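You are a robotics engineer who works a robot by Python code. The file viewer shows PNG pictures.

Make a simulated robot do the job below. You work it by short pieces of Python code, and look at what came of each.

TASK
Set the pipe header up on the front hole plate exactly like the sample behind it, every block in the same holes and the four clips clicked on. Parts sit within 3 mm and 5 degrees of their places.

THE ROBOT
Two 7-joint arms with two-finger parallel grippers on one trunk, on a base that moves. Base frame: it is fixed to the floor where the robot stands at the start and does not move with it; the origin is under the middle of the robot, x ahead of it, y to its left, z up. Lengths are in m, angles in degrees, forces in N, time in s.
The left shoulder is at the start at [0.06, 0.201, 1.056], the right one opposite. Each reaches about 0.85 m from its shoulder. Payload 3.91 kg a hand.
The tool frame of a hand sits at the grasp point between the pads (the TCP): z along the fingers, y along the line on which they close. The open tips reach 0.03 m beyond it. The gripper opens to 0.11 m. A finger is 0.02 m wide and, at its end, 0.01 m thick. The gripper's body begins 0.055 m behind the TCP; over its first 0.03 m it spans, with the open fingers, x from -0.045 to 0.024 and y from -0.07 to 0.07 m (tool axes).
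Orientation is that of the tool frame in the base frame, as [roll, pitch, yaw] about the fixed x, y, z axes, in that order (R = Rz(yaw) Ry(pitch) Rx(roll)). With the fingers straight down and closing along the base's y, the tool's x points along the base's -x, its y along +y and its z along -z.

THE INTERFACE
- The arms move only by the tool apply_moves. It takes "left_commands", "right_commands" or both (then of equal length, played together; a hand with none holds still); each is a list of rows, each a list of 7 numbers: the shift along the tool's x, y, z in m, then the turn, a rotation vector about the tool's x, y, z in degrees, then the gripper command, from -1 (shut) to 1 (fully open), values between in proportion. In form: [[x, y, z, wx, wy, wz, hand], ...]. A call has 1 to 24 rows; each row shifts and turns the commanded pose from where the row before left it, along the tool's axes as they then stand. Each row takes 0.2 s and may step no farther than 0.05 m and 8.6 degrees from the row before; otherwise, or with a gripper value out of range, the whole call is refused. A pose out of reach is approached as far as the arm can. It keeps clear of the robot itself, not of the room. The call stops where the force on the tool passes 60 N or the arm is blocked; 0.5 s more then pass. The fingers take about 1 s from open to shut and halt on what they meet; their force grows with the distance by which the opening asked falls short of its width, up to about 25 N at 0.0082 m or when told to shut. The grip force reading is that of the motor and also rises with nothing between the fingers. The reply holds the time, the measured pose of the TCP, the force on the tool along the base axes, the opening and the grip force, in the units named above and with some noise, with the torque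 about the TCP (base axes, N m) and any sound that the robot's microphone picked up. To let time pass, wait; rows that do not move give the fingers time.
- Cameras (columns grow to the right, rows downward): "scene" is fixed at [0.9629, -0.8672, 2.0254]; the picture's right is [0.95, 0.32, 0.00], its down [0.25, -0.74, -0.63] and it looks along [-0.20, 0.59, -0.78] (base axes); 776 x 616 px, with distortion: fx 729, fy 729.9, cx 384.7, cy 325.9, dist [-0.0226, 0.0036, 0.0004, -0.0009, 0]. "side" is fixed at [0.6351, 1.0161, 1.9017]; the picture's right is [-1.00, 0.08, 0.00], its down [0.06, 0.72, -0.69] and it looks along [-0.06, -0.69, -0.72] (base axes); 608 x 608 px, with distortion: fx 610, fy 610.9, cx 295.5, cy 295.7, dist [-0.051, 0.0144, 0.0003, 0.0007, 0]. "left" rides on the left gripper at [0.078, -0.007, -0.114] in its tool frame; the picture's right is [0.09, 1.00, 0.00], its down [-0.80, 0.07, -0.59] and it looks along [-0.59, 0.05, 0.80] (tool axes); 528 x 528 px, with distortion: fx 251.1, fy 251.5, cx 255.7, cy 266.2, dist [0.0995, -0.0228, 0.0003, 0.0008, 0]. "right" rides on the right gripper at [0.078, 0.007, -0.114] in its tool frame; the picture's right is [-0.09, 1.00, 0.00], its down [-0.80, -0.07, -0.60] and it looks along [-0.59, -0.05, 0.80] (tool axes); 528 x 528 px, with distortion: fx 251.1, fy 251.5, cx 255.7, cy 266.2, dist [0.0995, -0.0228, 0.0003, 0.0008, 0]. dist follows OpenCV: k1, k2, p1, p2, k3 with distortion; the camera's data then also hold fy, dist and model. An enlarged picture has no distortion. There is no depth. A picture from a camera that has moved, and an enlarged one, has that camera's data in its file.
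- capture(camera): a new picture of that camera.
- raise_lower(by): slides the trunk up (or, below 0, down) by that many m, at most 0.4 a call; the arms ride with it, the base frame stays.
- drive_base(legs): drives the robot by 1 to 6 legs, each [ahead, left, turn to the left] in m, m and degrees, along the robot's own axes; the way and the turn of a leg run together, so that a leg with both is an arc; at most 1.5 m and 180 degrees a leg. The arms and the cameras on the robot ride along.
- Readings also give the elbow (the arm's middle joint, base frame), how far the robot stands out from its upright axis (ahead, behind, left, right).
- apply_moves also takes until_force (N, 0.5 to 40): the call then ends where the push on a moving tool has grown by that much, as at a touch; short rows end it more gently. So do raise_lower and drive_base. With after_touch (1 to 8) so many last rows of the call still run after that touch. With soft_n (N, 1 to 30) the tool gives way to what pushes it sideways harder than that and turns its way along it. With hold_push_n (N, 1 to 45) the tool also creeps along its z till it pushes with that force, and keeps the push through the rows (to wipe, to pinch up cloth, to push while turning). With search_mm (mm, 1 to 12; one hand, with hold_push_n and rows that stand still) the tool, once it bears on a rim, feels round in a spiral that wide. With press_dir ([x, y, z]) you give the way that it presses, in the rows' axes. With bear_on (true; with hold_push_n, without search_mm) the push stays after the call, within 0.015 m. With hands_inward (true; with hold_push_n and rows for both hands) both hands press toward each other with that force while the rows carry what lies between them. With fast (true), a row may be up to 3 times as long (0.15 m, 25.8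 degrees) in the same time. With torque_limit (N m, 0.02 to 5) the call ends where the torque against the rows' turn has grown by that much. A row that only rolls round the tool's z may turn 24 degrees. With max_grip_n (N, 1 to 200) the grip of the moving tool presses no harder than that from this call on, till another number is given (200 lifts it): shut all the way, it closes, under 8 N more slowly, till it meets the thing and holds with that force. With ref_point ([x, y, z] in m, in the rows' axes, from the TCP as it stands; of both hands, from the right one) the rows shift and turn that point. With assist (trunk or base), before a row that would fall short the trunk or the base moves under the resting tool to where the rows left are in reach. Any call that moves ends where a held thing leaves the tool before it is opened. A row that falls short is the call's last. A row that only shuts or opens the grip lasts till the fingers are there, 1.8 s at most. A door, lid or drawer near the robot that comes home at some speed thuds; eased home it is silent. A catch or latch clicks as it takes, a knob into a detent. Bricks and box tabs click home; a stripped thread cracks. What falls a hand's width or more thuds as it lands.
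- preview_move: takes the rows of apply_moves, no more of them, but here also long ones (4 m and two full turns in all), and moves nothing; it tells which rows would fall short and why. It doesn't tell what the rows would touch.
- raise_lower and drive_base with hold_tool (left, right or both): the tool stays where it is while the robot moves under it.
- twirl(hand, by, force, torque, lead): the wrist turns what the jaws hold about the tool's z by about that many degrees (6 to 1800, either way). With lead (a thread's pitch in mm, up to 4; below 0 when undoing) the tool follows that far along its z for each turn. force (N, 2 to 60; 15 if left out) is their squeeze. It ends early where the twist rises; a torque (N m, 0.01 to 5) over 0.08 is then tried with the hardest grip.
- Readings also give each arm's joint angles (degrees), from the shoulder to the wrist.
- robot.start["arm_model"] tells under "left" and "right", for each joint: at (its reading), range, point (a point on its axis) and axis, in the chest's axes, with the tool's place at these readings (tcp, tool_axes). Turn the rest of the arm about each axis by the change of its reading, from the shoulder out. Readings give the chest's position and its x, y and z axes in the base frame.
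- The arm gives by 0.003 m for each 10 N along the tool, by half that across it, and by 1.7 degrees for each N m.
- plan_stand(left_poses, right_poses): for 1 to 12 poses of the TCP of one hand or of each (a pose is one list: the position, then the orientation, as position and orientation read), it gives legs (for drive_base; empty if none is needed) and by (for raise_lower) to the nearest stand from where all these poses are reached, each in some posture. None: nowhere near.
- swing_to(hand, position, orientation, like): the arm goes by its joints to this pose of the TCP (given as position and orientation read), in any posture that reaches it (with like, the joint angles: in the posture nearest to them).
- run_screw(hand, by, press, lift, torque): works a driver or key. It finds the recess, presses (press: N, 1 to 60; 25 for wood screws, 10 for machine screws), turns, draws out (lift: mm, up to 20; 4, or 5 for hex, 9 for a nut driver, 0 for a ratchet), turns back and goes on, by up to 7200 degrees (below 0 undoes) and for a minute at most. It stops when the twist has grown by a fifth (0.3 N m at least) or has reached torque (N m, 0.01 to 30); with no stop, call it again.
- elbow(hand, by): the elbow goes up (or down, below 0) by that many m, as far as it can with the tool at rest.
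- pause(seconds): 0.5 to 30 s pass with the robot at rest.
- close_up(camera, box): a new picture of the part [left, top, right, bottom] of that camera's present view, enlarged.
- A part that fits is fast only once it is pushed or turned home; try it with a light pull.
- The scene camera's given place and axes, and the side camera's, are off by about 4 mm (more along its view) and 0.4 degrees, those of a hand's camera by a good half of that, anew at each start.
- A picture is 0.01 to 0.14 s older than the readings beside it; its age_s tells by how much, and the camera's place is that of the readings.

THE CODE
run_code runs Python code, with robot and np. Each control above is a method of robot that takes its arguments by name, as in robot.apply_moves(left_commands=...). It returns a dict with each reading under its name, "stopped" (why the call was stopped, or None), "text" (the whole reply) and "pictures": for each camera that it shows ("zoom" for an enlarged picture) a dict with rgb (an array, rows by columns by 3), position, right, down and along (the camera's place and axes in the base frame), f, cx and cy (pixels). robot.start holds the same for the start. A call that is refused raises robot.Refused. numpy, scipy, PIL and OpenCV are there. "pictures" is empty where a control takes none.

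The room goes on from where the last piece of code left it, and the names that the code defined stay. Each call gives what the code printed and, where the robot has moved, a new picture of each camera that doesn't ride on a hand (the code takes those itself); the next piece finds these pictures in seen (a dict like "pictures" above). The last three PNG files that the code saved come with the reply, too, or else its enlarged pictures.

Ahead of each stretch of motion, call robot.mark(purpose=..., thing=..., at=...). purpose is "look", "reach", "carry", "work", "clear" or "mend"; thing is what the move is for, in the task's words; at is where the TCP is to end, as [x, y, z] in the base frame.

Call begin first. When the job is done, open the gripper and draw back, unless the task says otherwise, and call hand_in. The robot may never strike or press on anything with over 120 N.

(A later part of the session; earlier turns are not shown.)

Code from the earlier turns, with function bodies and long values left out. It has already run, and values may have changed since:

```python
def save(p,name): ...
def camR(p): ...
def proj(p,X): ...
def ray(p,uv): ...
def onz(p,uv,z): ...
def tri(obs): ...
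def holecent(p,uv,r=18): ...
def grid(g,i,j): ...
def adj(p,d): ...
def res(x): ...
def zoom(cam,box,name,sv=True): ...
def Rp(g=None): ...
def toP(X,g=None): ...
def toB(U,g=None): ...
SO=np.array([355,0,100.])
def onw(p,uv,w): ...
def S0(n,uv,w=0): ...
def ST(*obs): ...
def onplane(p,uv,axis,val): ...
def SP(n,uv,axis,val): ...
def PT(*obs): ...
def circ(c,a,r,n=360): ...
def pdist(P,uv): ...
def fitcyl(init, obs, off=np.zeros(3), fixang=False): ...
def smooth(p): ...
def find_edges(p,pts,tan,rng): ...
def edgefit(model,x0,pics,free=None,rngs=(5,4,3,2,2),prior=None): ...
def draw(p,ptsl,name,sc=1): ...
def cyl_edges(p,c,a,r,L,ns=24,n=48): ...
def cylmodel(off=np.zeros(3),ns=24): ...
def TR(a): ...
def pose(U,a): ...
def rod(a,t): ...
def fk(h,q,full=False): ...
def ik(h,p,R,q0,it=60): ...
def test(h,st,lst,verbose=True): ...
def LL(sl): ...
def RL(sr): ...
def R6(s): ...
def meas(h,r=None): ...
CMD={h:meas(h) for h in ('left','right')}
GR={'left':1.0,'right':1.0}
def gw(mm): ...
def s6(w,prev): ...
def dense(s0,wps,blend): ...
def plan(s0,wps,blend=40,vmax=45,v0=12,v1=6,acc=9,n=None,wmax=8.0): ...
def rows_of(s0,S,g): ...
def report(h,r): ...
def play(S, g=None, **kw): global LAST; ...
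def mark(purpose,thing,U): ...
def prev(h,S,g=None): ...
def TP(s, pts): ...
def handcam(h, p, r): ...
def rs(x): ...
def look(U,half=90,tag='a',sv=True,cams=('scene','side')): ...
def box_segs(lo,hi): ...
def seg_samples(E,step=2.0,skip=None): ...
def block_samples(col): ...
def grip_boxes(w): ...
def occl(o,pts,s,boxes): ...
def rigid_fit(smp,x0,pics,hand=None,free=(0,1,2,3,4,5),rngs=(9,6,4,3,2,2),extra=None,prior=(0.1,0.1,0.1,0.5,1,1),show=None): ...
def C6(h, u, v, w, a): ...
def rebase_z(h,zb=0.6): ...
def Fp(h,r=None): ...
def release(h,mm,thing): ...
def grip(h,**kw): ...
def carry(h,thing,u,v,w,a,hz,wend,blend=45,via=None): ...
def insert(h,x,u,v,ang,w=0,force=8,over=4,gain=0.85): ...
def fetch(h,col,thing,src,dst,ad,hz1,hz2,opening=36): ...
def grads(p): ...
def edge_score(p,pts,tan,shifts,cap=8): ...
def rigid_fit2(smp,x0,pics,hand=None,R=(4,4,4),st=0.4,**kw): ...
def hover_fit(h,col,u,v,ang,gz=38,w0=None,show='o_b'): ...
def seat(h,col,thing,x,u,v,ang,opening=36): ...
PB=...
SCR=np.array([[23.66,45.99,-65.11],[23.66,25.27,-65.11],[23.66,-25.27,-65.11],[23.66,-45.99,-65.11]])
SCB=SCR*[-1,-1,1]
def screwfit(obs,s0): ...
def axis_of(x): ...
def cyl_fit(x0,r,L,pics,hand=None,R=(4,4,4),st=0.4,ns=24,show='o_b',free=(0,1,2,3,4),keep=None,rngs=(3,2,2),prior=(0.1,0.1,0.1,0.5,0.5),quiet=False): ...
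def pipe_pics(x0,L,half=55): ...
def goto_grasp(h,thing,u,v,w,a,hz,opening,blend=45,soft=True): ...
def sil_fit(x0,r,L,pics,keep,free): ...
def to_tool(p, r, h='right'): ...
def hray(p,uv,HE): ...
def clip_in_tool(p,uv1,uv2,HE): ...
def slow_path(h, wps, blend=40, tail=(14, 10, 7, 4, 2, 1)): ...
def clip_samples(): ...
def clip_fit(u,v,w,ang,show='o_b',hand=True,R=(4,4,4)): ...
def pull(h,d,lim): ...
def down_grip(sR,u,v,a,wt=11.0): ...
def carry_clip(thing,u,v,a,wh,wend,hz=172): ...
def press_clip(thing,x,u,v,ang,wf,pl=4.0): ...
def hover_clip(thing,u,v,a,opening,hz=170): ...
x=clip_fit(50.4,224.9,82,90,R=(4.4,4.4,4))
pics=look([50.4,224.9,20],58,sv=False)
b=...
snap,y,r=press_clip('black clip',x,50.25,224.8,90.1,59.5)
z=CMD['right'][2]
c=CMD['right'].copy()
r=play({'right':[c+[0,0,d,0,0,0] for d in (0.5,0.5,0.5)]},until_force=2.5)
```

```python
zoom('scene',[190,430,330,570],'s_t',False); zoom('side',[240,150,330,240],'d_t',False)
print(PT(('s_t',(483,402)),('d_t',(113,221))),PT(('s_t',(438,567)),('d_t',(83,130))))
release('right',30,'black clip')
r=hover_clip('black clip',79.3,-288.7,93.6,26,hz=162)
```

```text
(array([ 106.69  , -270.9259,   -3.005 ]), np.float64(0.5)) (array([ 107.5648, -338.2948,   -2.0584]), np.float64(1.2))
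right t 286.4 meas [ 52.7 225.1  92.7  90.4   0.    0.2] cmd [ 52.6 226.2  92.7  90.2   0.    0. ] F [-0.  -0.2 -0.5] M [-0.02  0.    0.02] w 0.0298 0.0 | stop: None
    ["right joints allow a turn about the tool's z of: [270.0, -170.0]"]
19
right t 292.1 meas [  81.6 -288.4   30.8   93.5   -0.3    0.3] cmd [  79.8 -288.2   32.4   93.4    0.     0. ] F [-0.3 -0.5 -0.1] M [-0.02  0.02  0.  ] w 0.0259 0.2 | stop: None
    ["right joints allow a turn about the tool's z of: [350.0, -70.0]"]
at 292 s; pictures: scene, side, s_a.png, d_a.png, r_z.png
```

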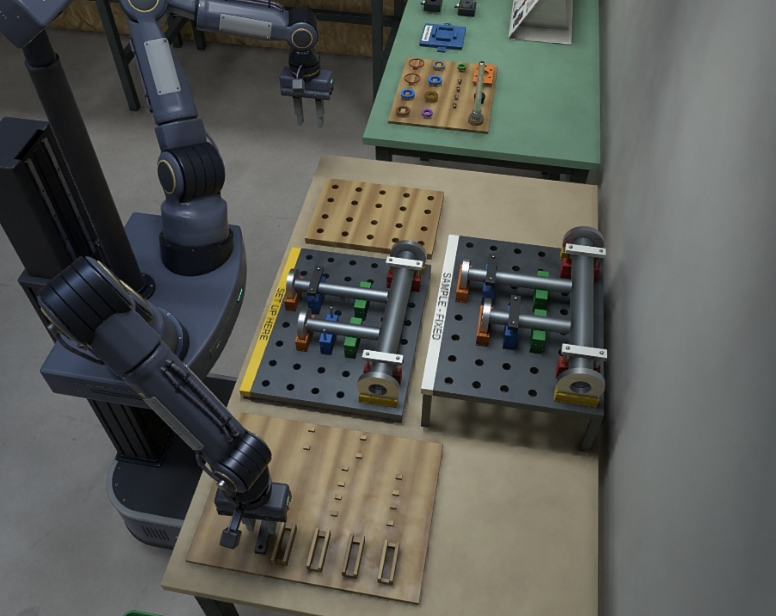

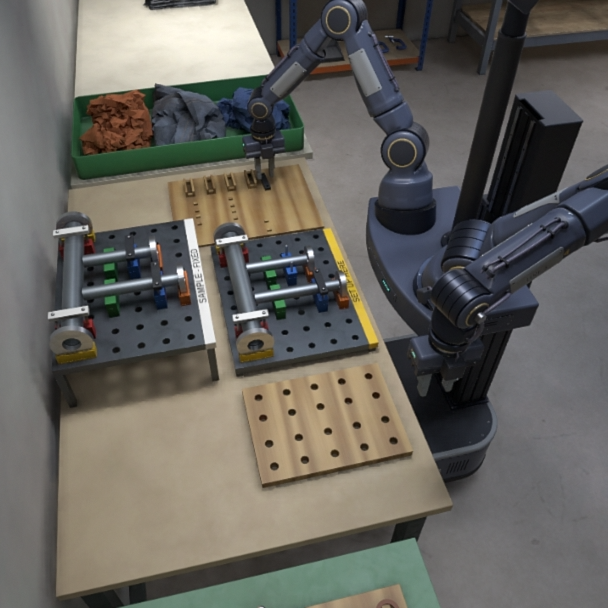

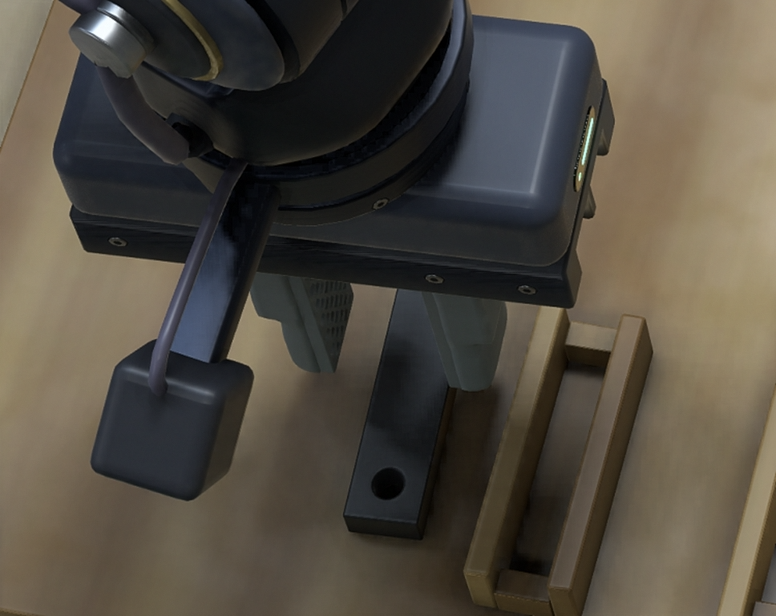

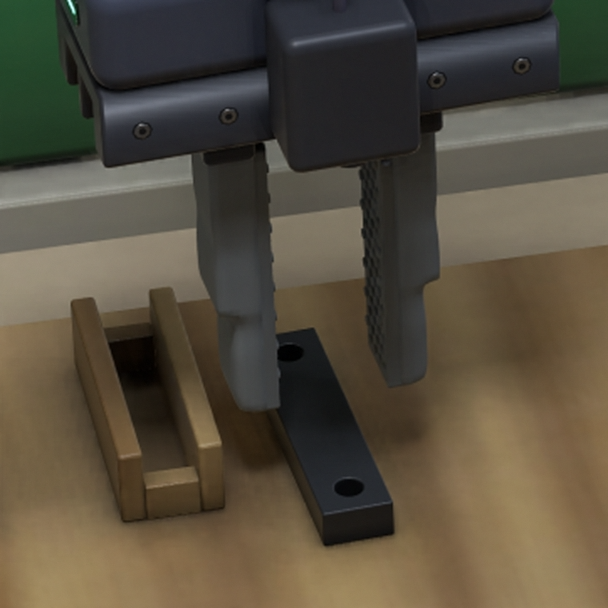

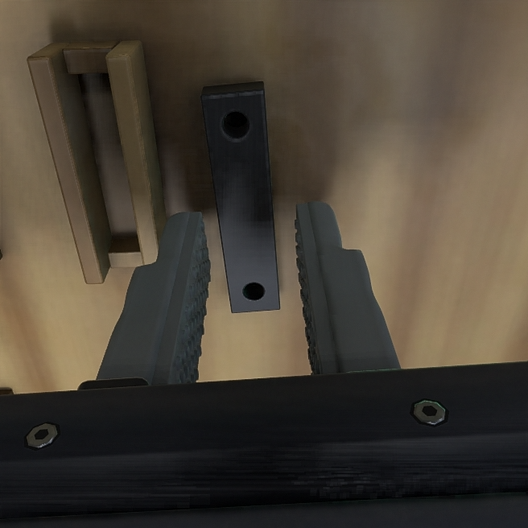

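```python
sR,e=screwfit([('s_a',SCR,[(118,241),None,(434,279),(527,289)]),('d_a',SCB,[(142,130),(229,115),(436,79),(521,65)])],CMD['right']); print(np.round(sR,2),e)
if np.abs(e).max()<2.5 and np.linalg.norm(sR[:3]-[79.8,-288.7,31])<4:
    r=down_grip(sR,79.4,-288.7,93.6,wt=11.6)
    if not r['stopped'] and 0.016<r['right_gripper_width']<0.0185:
        r=carry_clip('black clip',101.3,125.6,90,115,92,hz=168)
        x=clip_fit(100.3,125.4,82,90,R=(4.4,4.4,4))
        pics=look([100.3,125.4,20],58,sv=False)
        b,e,n=rigid_fit2(block_samples('blue'),[100.3,125.4,0,0,0,0],pics,R=(1.2,1.2,0.4),free=(0,1,3),hand=(np.array([100,125,115,90,0,0.]),18)); print(np.round(b,2))
    zoom('right',[130,110,390,370],'r_z')
```

```text
[  78.59 -288.59   31.4    93.66   -0.04    0.09] [-1.6  1.4 -0.3 -1.2 -0.4 -0.8 -0.7 -0.1 -1.5  0.2  0.   0.7 -0.2  0.2 -0.3  0.7]
right t 293.4 meas [  82.2 -288.7   12.2   93.5   -0.3    0.3] cmd [  80.5 -288.3   12.6   93.4    0.     0. ] F [ 0.6 -0.3  0.1] M [0. 0. 0.] w 0.0259 0.1 | stop: None
    ["right joints allow a turn about the tool's z of: [350.0, -80.0]"]
right t 294.2 meas [  80.8 -290.2   10.4   93.5   -0.4    0.4] cmd [  80.5 -288.3   12.6   93.4    0.     0. ] F [ 0.2 -0.4 -0.4] M [-0.02  0.01 -0.02] w 0.017 24.4 | stop: None
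    ["right joints allow a turn about the tool's z of: [350.0, -80.0]"]
18
right t 299.8 meas [102.4 126.3 117.   90.1   0.    0.3] cmd [101.8 126.1 115.4  89.8   0.    0. ] F [-0.4 -0.   0.1] M [ 0.05 -0.01  0.  ] w 0.017 24.9 | stop: None
    ["right joints allow a turn about the tool's z of: [290.0, -160.0]"]
  search best [-0.8  0.8  1.6] second [-1.2  2.   0.4] ratio 0.87
fit [ 99.23 126.21  83.77  90.24  -0.04   1.05] 0.52 244
  search best [0. 0. 0.] second [-0.4  1.2 -0.4] ratio 0.78
[100.2  125.32   0.     0.2    0.     0.  ]
at 300 s; pictures: scene, side, o_b0.png, o_b1.png, r_z.png
```

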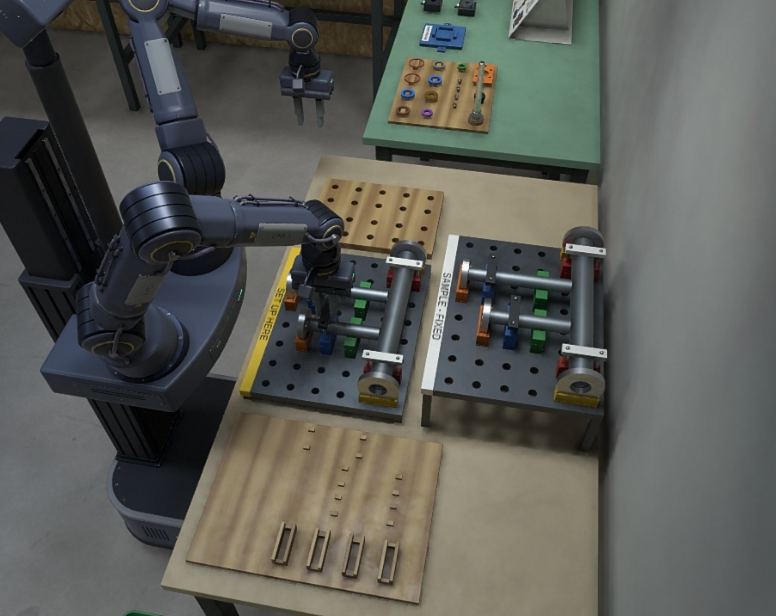

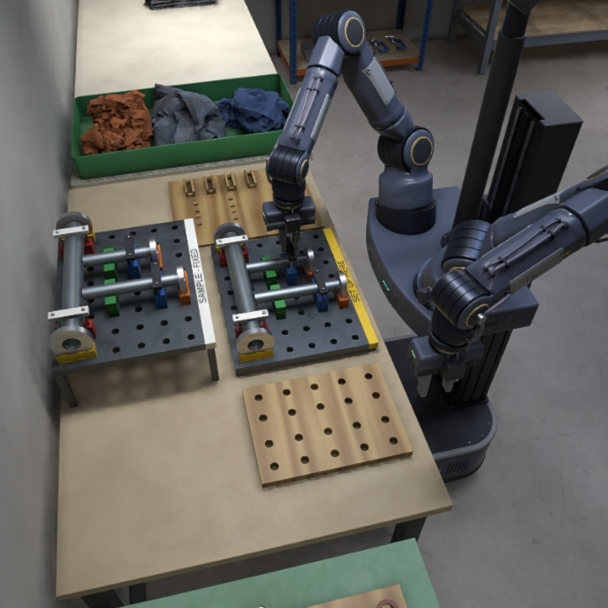

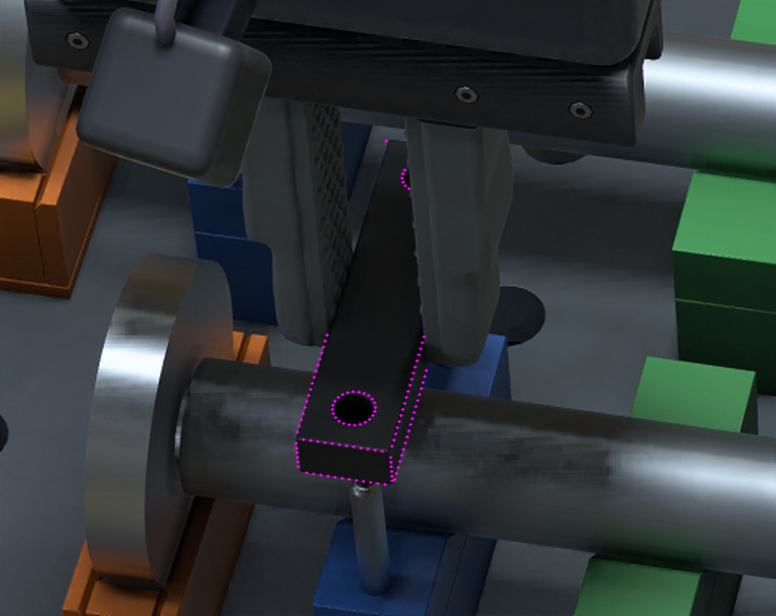

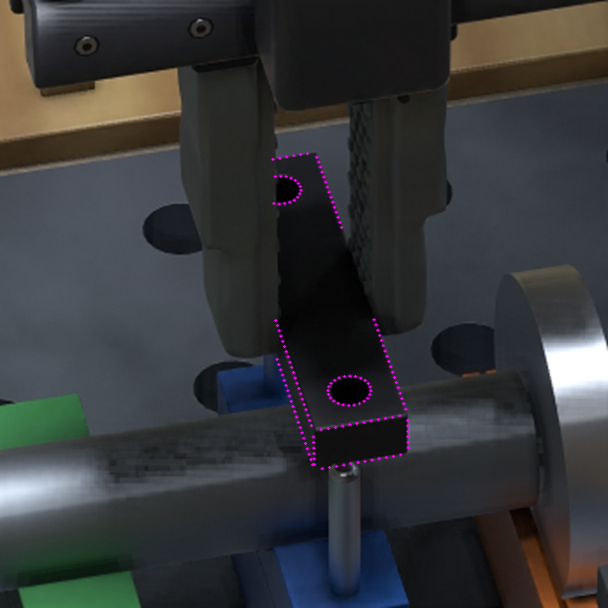

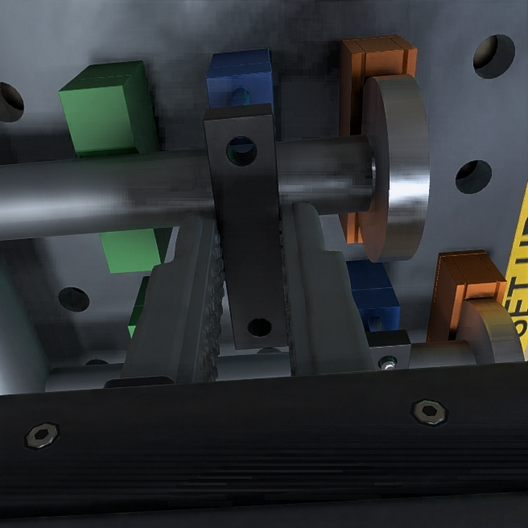

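```python
snap,y,r=press_clip('black clip',x,100.05,125.35,90.2,59.5)
print(snap,CMD['right'])
```

```text
right t 302.2 meas [102.4 125.6  92.   90.1  -0.1   0.3] cmd [102.5 125.3  87.9  89.8   0.    0. ] F [ 0.3 -0.5 -0.5] M [0.1  0.02 0.03] w 0.017 24.9 | stop: stopped in row 10 (right hand): the force on the tool changed by as much as was asked; the commanded pose now lies on the row's line, as far along as the tool got
    ["right joints allow a turn about the tool's z of: [290.0, -160.0]", 'heard: snap', "stopped in row 10 (right hand): the force on the tool changed by as much as was asked; the commanded pose now lies on the row's line, as far along as the tool got"]
  search best [ 0.4 -0.4  0.4] second [-0.   0.8 -1.2] ratio 0.83
fit [100.28 125.32  59.98  90.31  -0.6    0.98] 0.44 271
True [102.5411 125.3247  91.6049  89.8212   0.       0.    ]
at 302 s; pictures: scene, side, o_c0.png, o_c1.png
```

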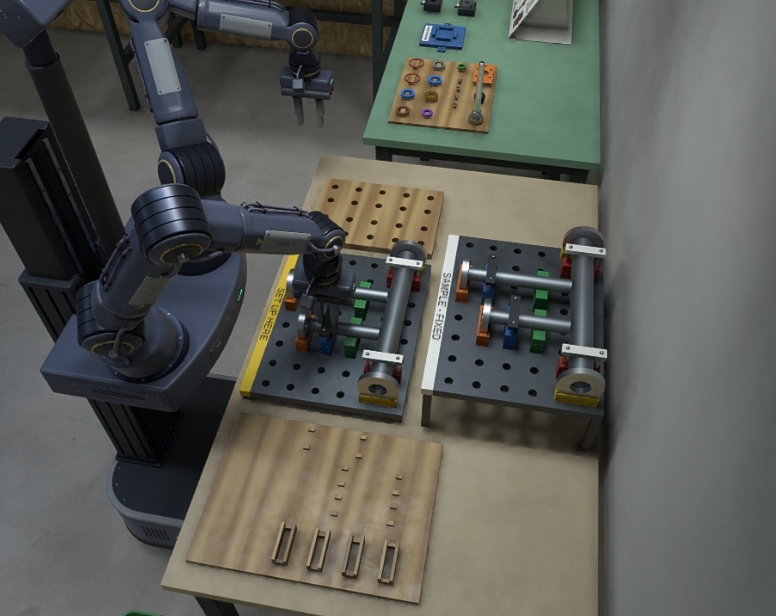

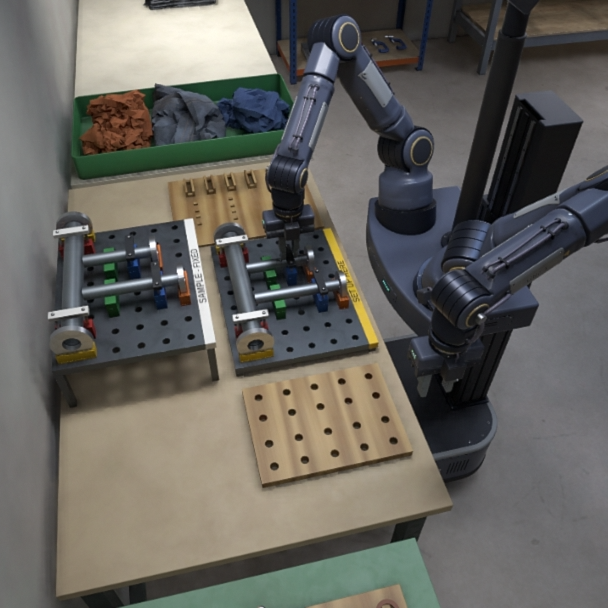

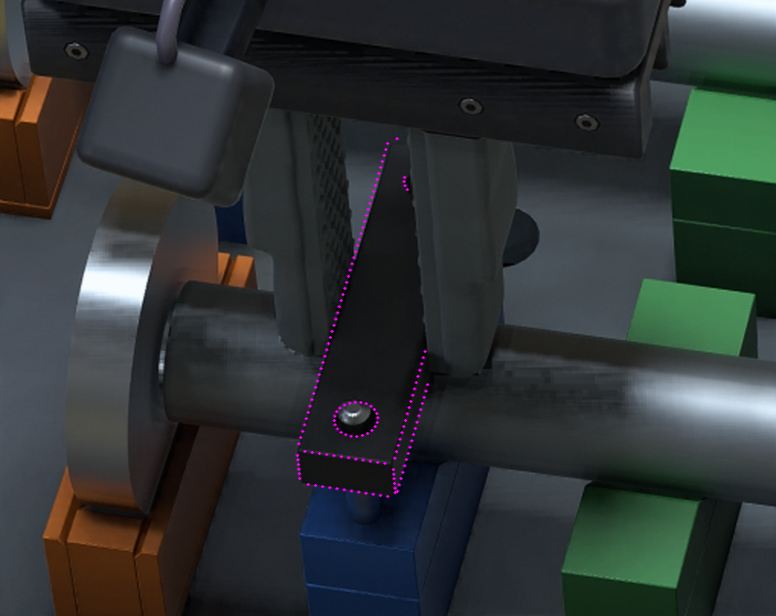

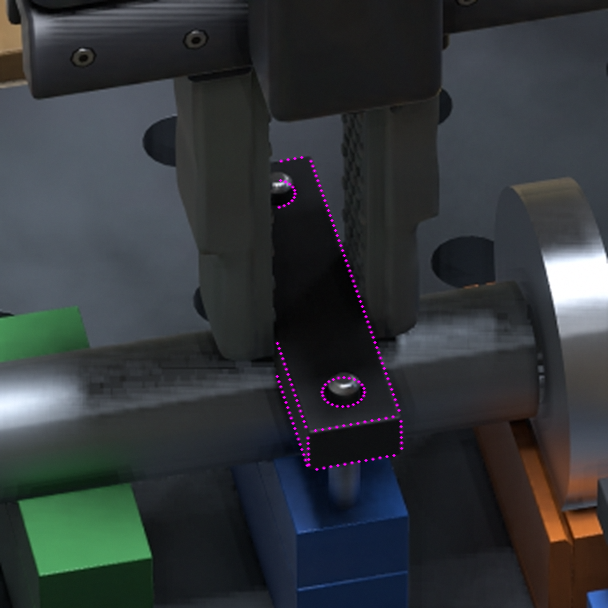

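```python
z=CMD['right'][2]; c=CMD['right'].copy()
r=play({'right':[c+[0,0,d,0,0,0] for d in (0.5,0.8,0.8,0.8)]},until_force=2.5)
y=clip_fit(100.3,125.4,59.5,90,show=None,R=(1.6,1.6,2.4))
if r['stopped']: CMD['right'][2]=z
```

```text
right t 303.7 meas [102.  125.7  92.   90.1  -0.1   0.2] cmd [102.5 125.3  92.4  89.8   0.    0. ] F [ 1.   1.1 -1.1] M [ 0.08 -0.08  0.  ] w 0.017 24.4 | stop: stopped in row 4 (right hand): the force on the tool changed by as much as was asked; the commanded pose now lies on the row's line, as far along as the tool got
    ["right joints allow a turn about the tool's z of: [290.0, -160.0]", "stopped in row 4 (right hand): the force on the tool changed by as much as was asked; the commanded pose now lies on the row's line, as far along as the tool got"]
  search best [-0.4 -0.4  0.4] second [-0.  -1.6  1.6] ratio 0.89
fit [ 99.7  125.11  59.96  90.31  -0.54   0.78] 0.45 247
at 304 s; pictures: scene, side, 422_zoom.png, 423_zoom.png
```

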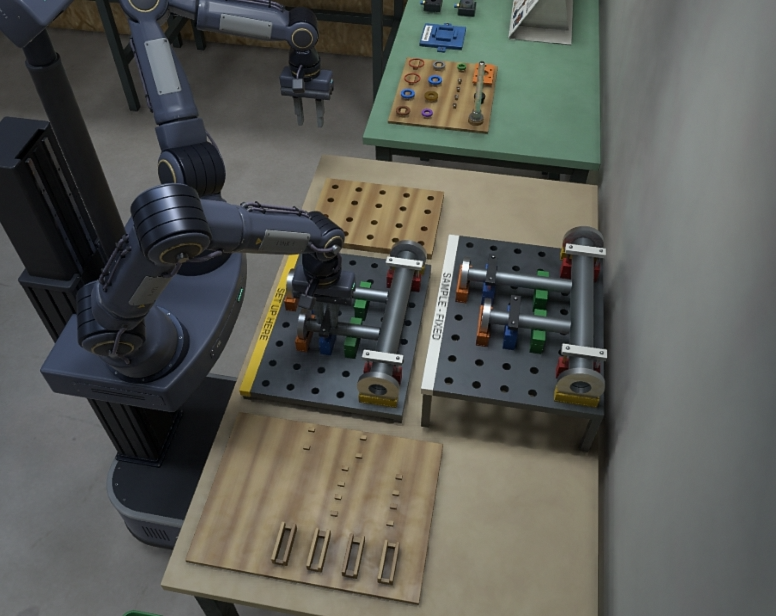

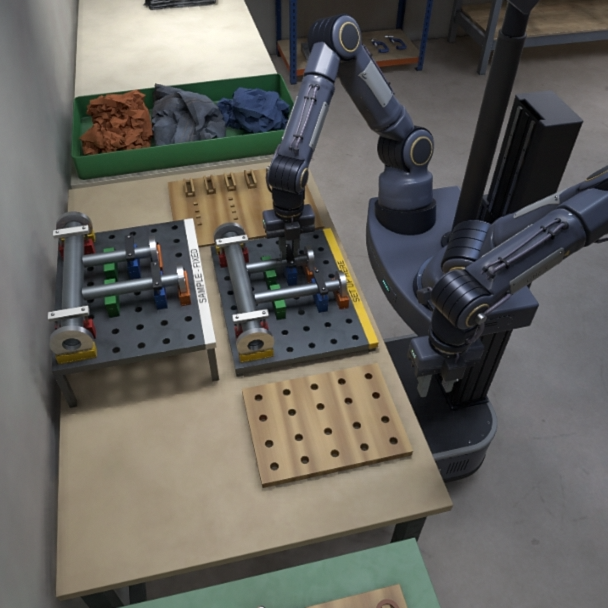

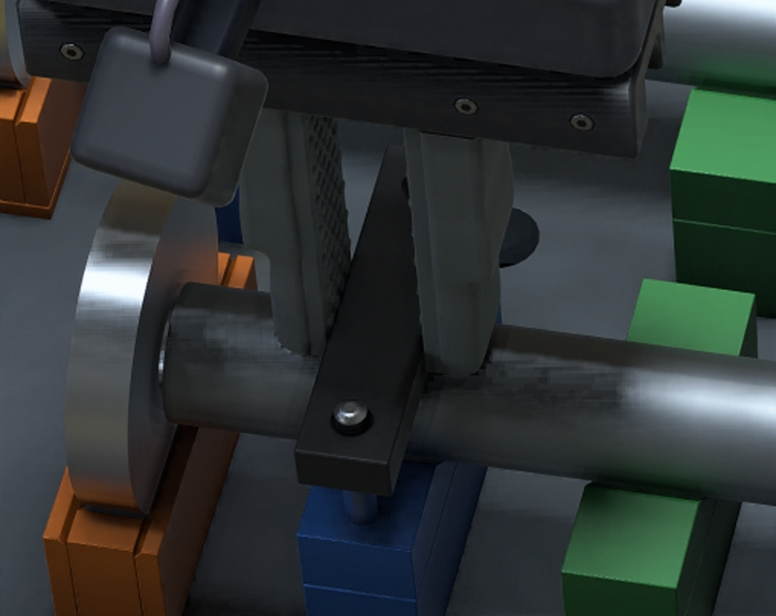

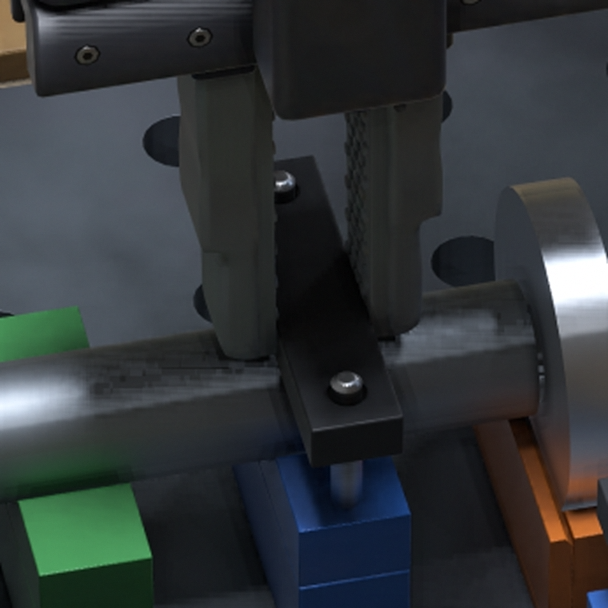

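```python
release('right',32,'black clip')
c=CMD['right']; S=plan(c,[[c[0],c[1],185],[60,-300,210,90,0,0]],blend=45,vmax=40,v0=8,v1=6,acc=7)
mark('clear','pipe header',[60,-300,210]); r=play({'right':S},{'right':[GR['right']]*5+[gw(70)]*(len(S)-5)})
import io,contextlib
def q(f,*a,**k):
    with contextlib.redirect_stdout(io.StringIO()): return f(*a,**k)
for k,(col,u,v,a) in PB.items():
    pics=look([u,v,25],60,sv=False)
    y,e,n=q(rigid_fit2,block_samples(col),[u,v,0,a,0,0],pics,R=(1.6,1.6,1.2),free=(0,1,2,3)); print(col,(u,v),'off',np.round(y[:4]-[u,v,0,a],1))
for k,x0,rr,zk in [('FR',[225,0,46,90,0],40,26),('FL',[225,350,46,90,0],40,26),('Fl',[0,225,46,0,0],32,33),('Fs',[50,125,46,0,0],32,33)]:
    pics=look(x0[:3],60,sv=False); y=q(cyl_fit,x0,rr,12,pics,ns=3,R=(2.4,2.4,1.2),keep=lambda p,P:P[:,2]>zk,show=None); print(k,'off',np.round(y-x0,1))
for k,x0,L in [('long',[105,225,46,0,0],196),('short',[130,125,46,0,0],146)]:
    pics=look(x0[:3],115,sv=False); y=q(cyl_fit,x0,13.5,L,pics,ns=60,R=(2.4,2,1.2),show=None); print(k,'off',np.round(y-x0,1))
pics=look([225,110,46],70,'m1',sv=False)+look([225,240,46],70,'m2',sv=False)
sil_fit([225,176,46,90,0],21,335,pics,lambda p,P:(P[:,1]>75)&(P[:,1]<275),(0,3))
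for u,v,w,a in [(225,50,67,0),(225,300,67,0),(50,225,59.5,90),(100,125,59.5,90)]:
    y=q(clip_fit,u,v,w,a,show=None,hand=False,R=(2,2,2)); ys=q(clip_fit,u+355,v,w+100,a,show=None,hand=False,R=(2,2,2)); print('clip',(u,v),'off from the sample',np.round(y-ys+np.r_[SO,0,0,0],1))
zoom('scene',[262,215,622,425],'f_s'); zoom('side',[35,195,385,385],'f_d')
```

```text
right t 304.4 meas [102.2 125.3  92.4  90.1  -0.1   0.3] cmd [102.5 125.3  91.6  89.8   0.    0. ] F [-0.1 -0.6 -0.2] M [0.01 0.01 0.  ] w 0.032 0.0 | stop: None
    ["right joints allow a turn about the tool's z of: [290.0, -160.0]"]
right t 308.9 meas [  61.3 -301.   209.8   90.1   -0.1    0.2] cmd [  60. -300.  210.   90.    0.    0.] F [ 0.1 -0.1  0.4] M [-0.01  0.02  0.05] w 0.07 0.1 | stop: None
    ["right joints allow a turn about the tool's z of: [290.0, -50.0]"]
green (150, 125) off [ 0.3  0.2 -0.1 -0. ]
green (150, 225) off [-0.4 -0.3 -0.1  0.1]
red (225, 50) off [-0.4 -0.3  0.3  0. ]
red (225, 300) off [-0.4 -0.3  0.2  0. ]
yellow (225, 0) off [ 0.6 -1.   1.2 -0. ]
yellow (225, 350) off [ 0.5  1.5  1.3 -0.1]
blue (100, 125) off [-0.1 -0.2  0.1  0.2]
blue (50, 225) off [0.4 0.1 0.  0.1]
orange (50, 125) off [ 0.4  0.5  0.3 -0.1]
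orange (0, 225) off [0.1 0.2 0.1 0.2]
FR off [ 0.3  0.4 -0.4 -0.   0.2]
FL off [ 0.4  0.8 -0.5  0.3 -0. ]
Fl off [-0.1  0.3 -0.5  0.1  0.1]
Fs off [ 0.4  0.8 -0.6 -0.5 -0.1]
long off [-0.1 -0.1 -0.4 -0.1 -0.1]
short off [ 0.9 -0.2 -0.2  0.3 -0. ]
sil [224.65 176.    46.    89.88   0.  ] 0.54 255
clip (225, 50) off from the sample [-0.6 -0.4 -0.1  0.1  0.   0.1]
clip (225, 300) off from the sample [-0.3 -0.4 -0.2 -0.4  0.  -0. ]
clip (50, 225) off from the sample [ 0.5 -0.3 -0.3  0.2  0.  -0.7]
clip (100, 125) off from the sample [-0.2 -0.2 -0.3  0.2 -0.   1.1]
at 309 s; pictures: scene, side, f_s.png, f_d.png
```

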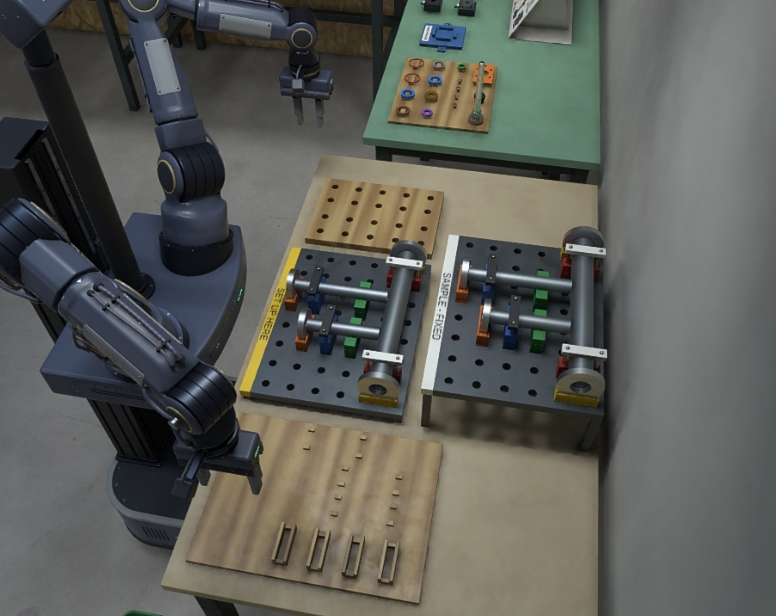

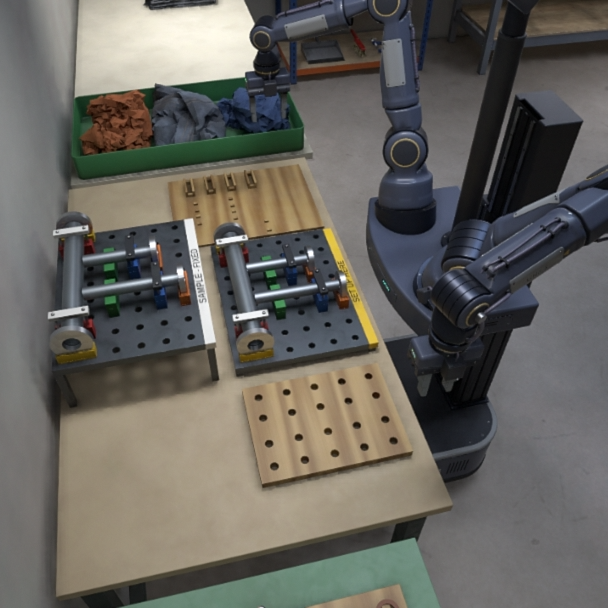

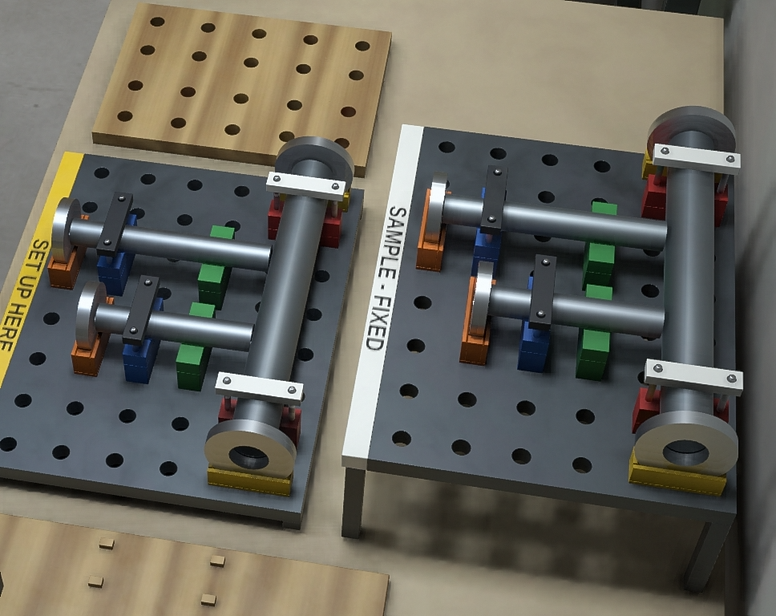

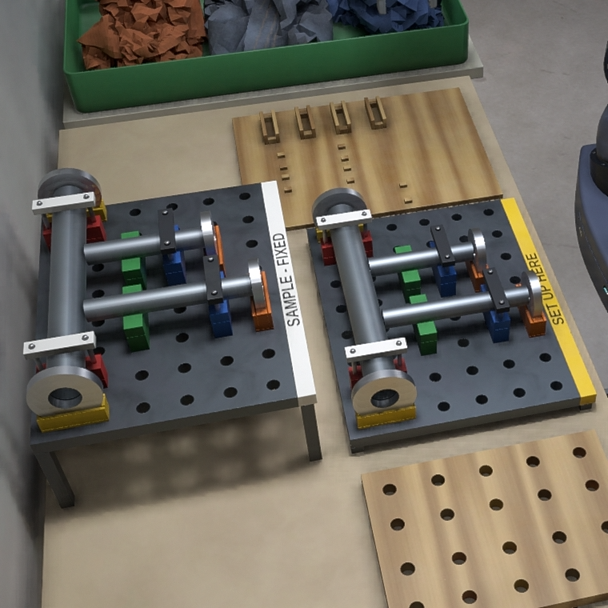

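Request:
hand_in()

```text
Handed in.
```

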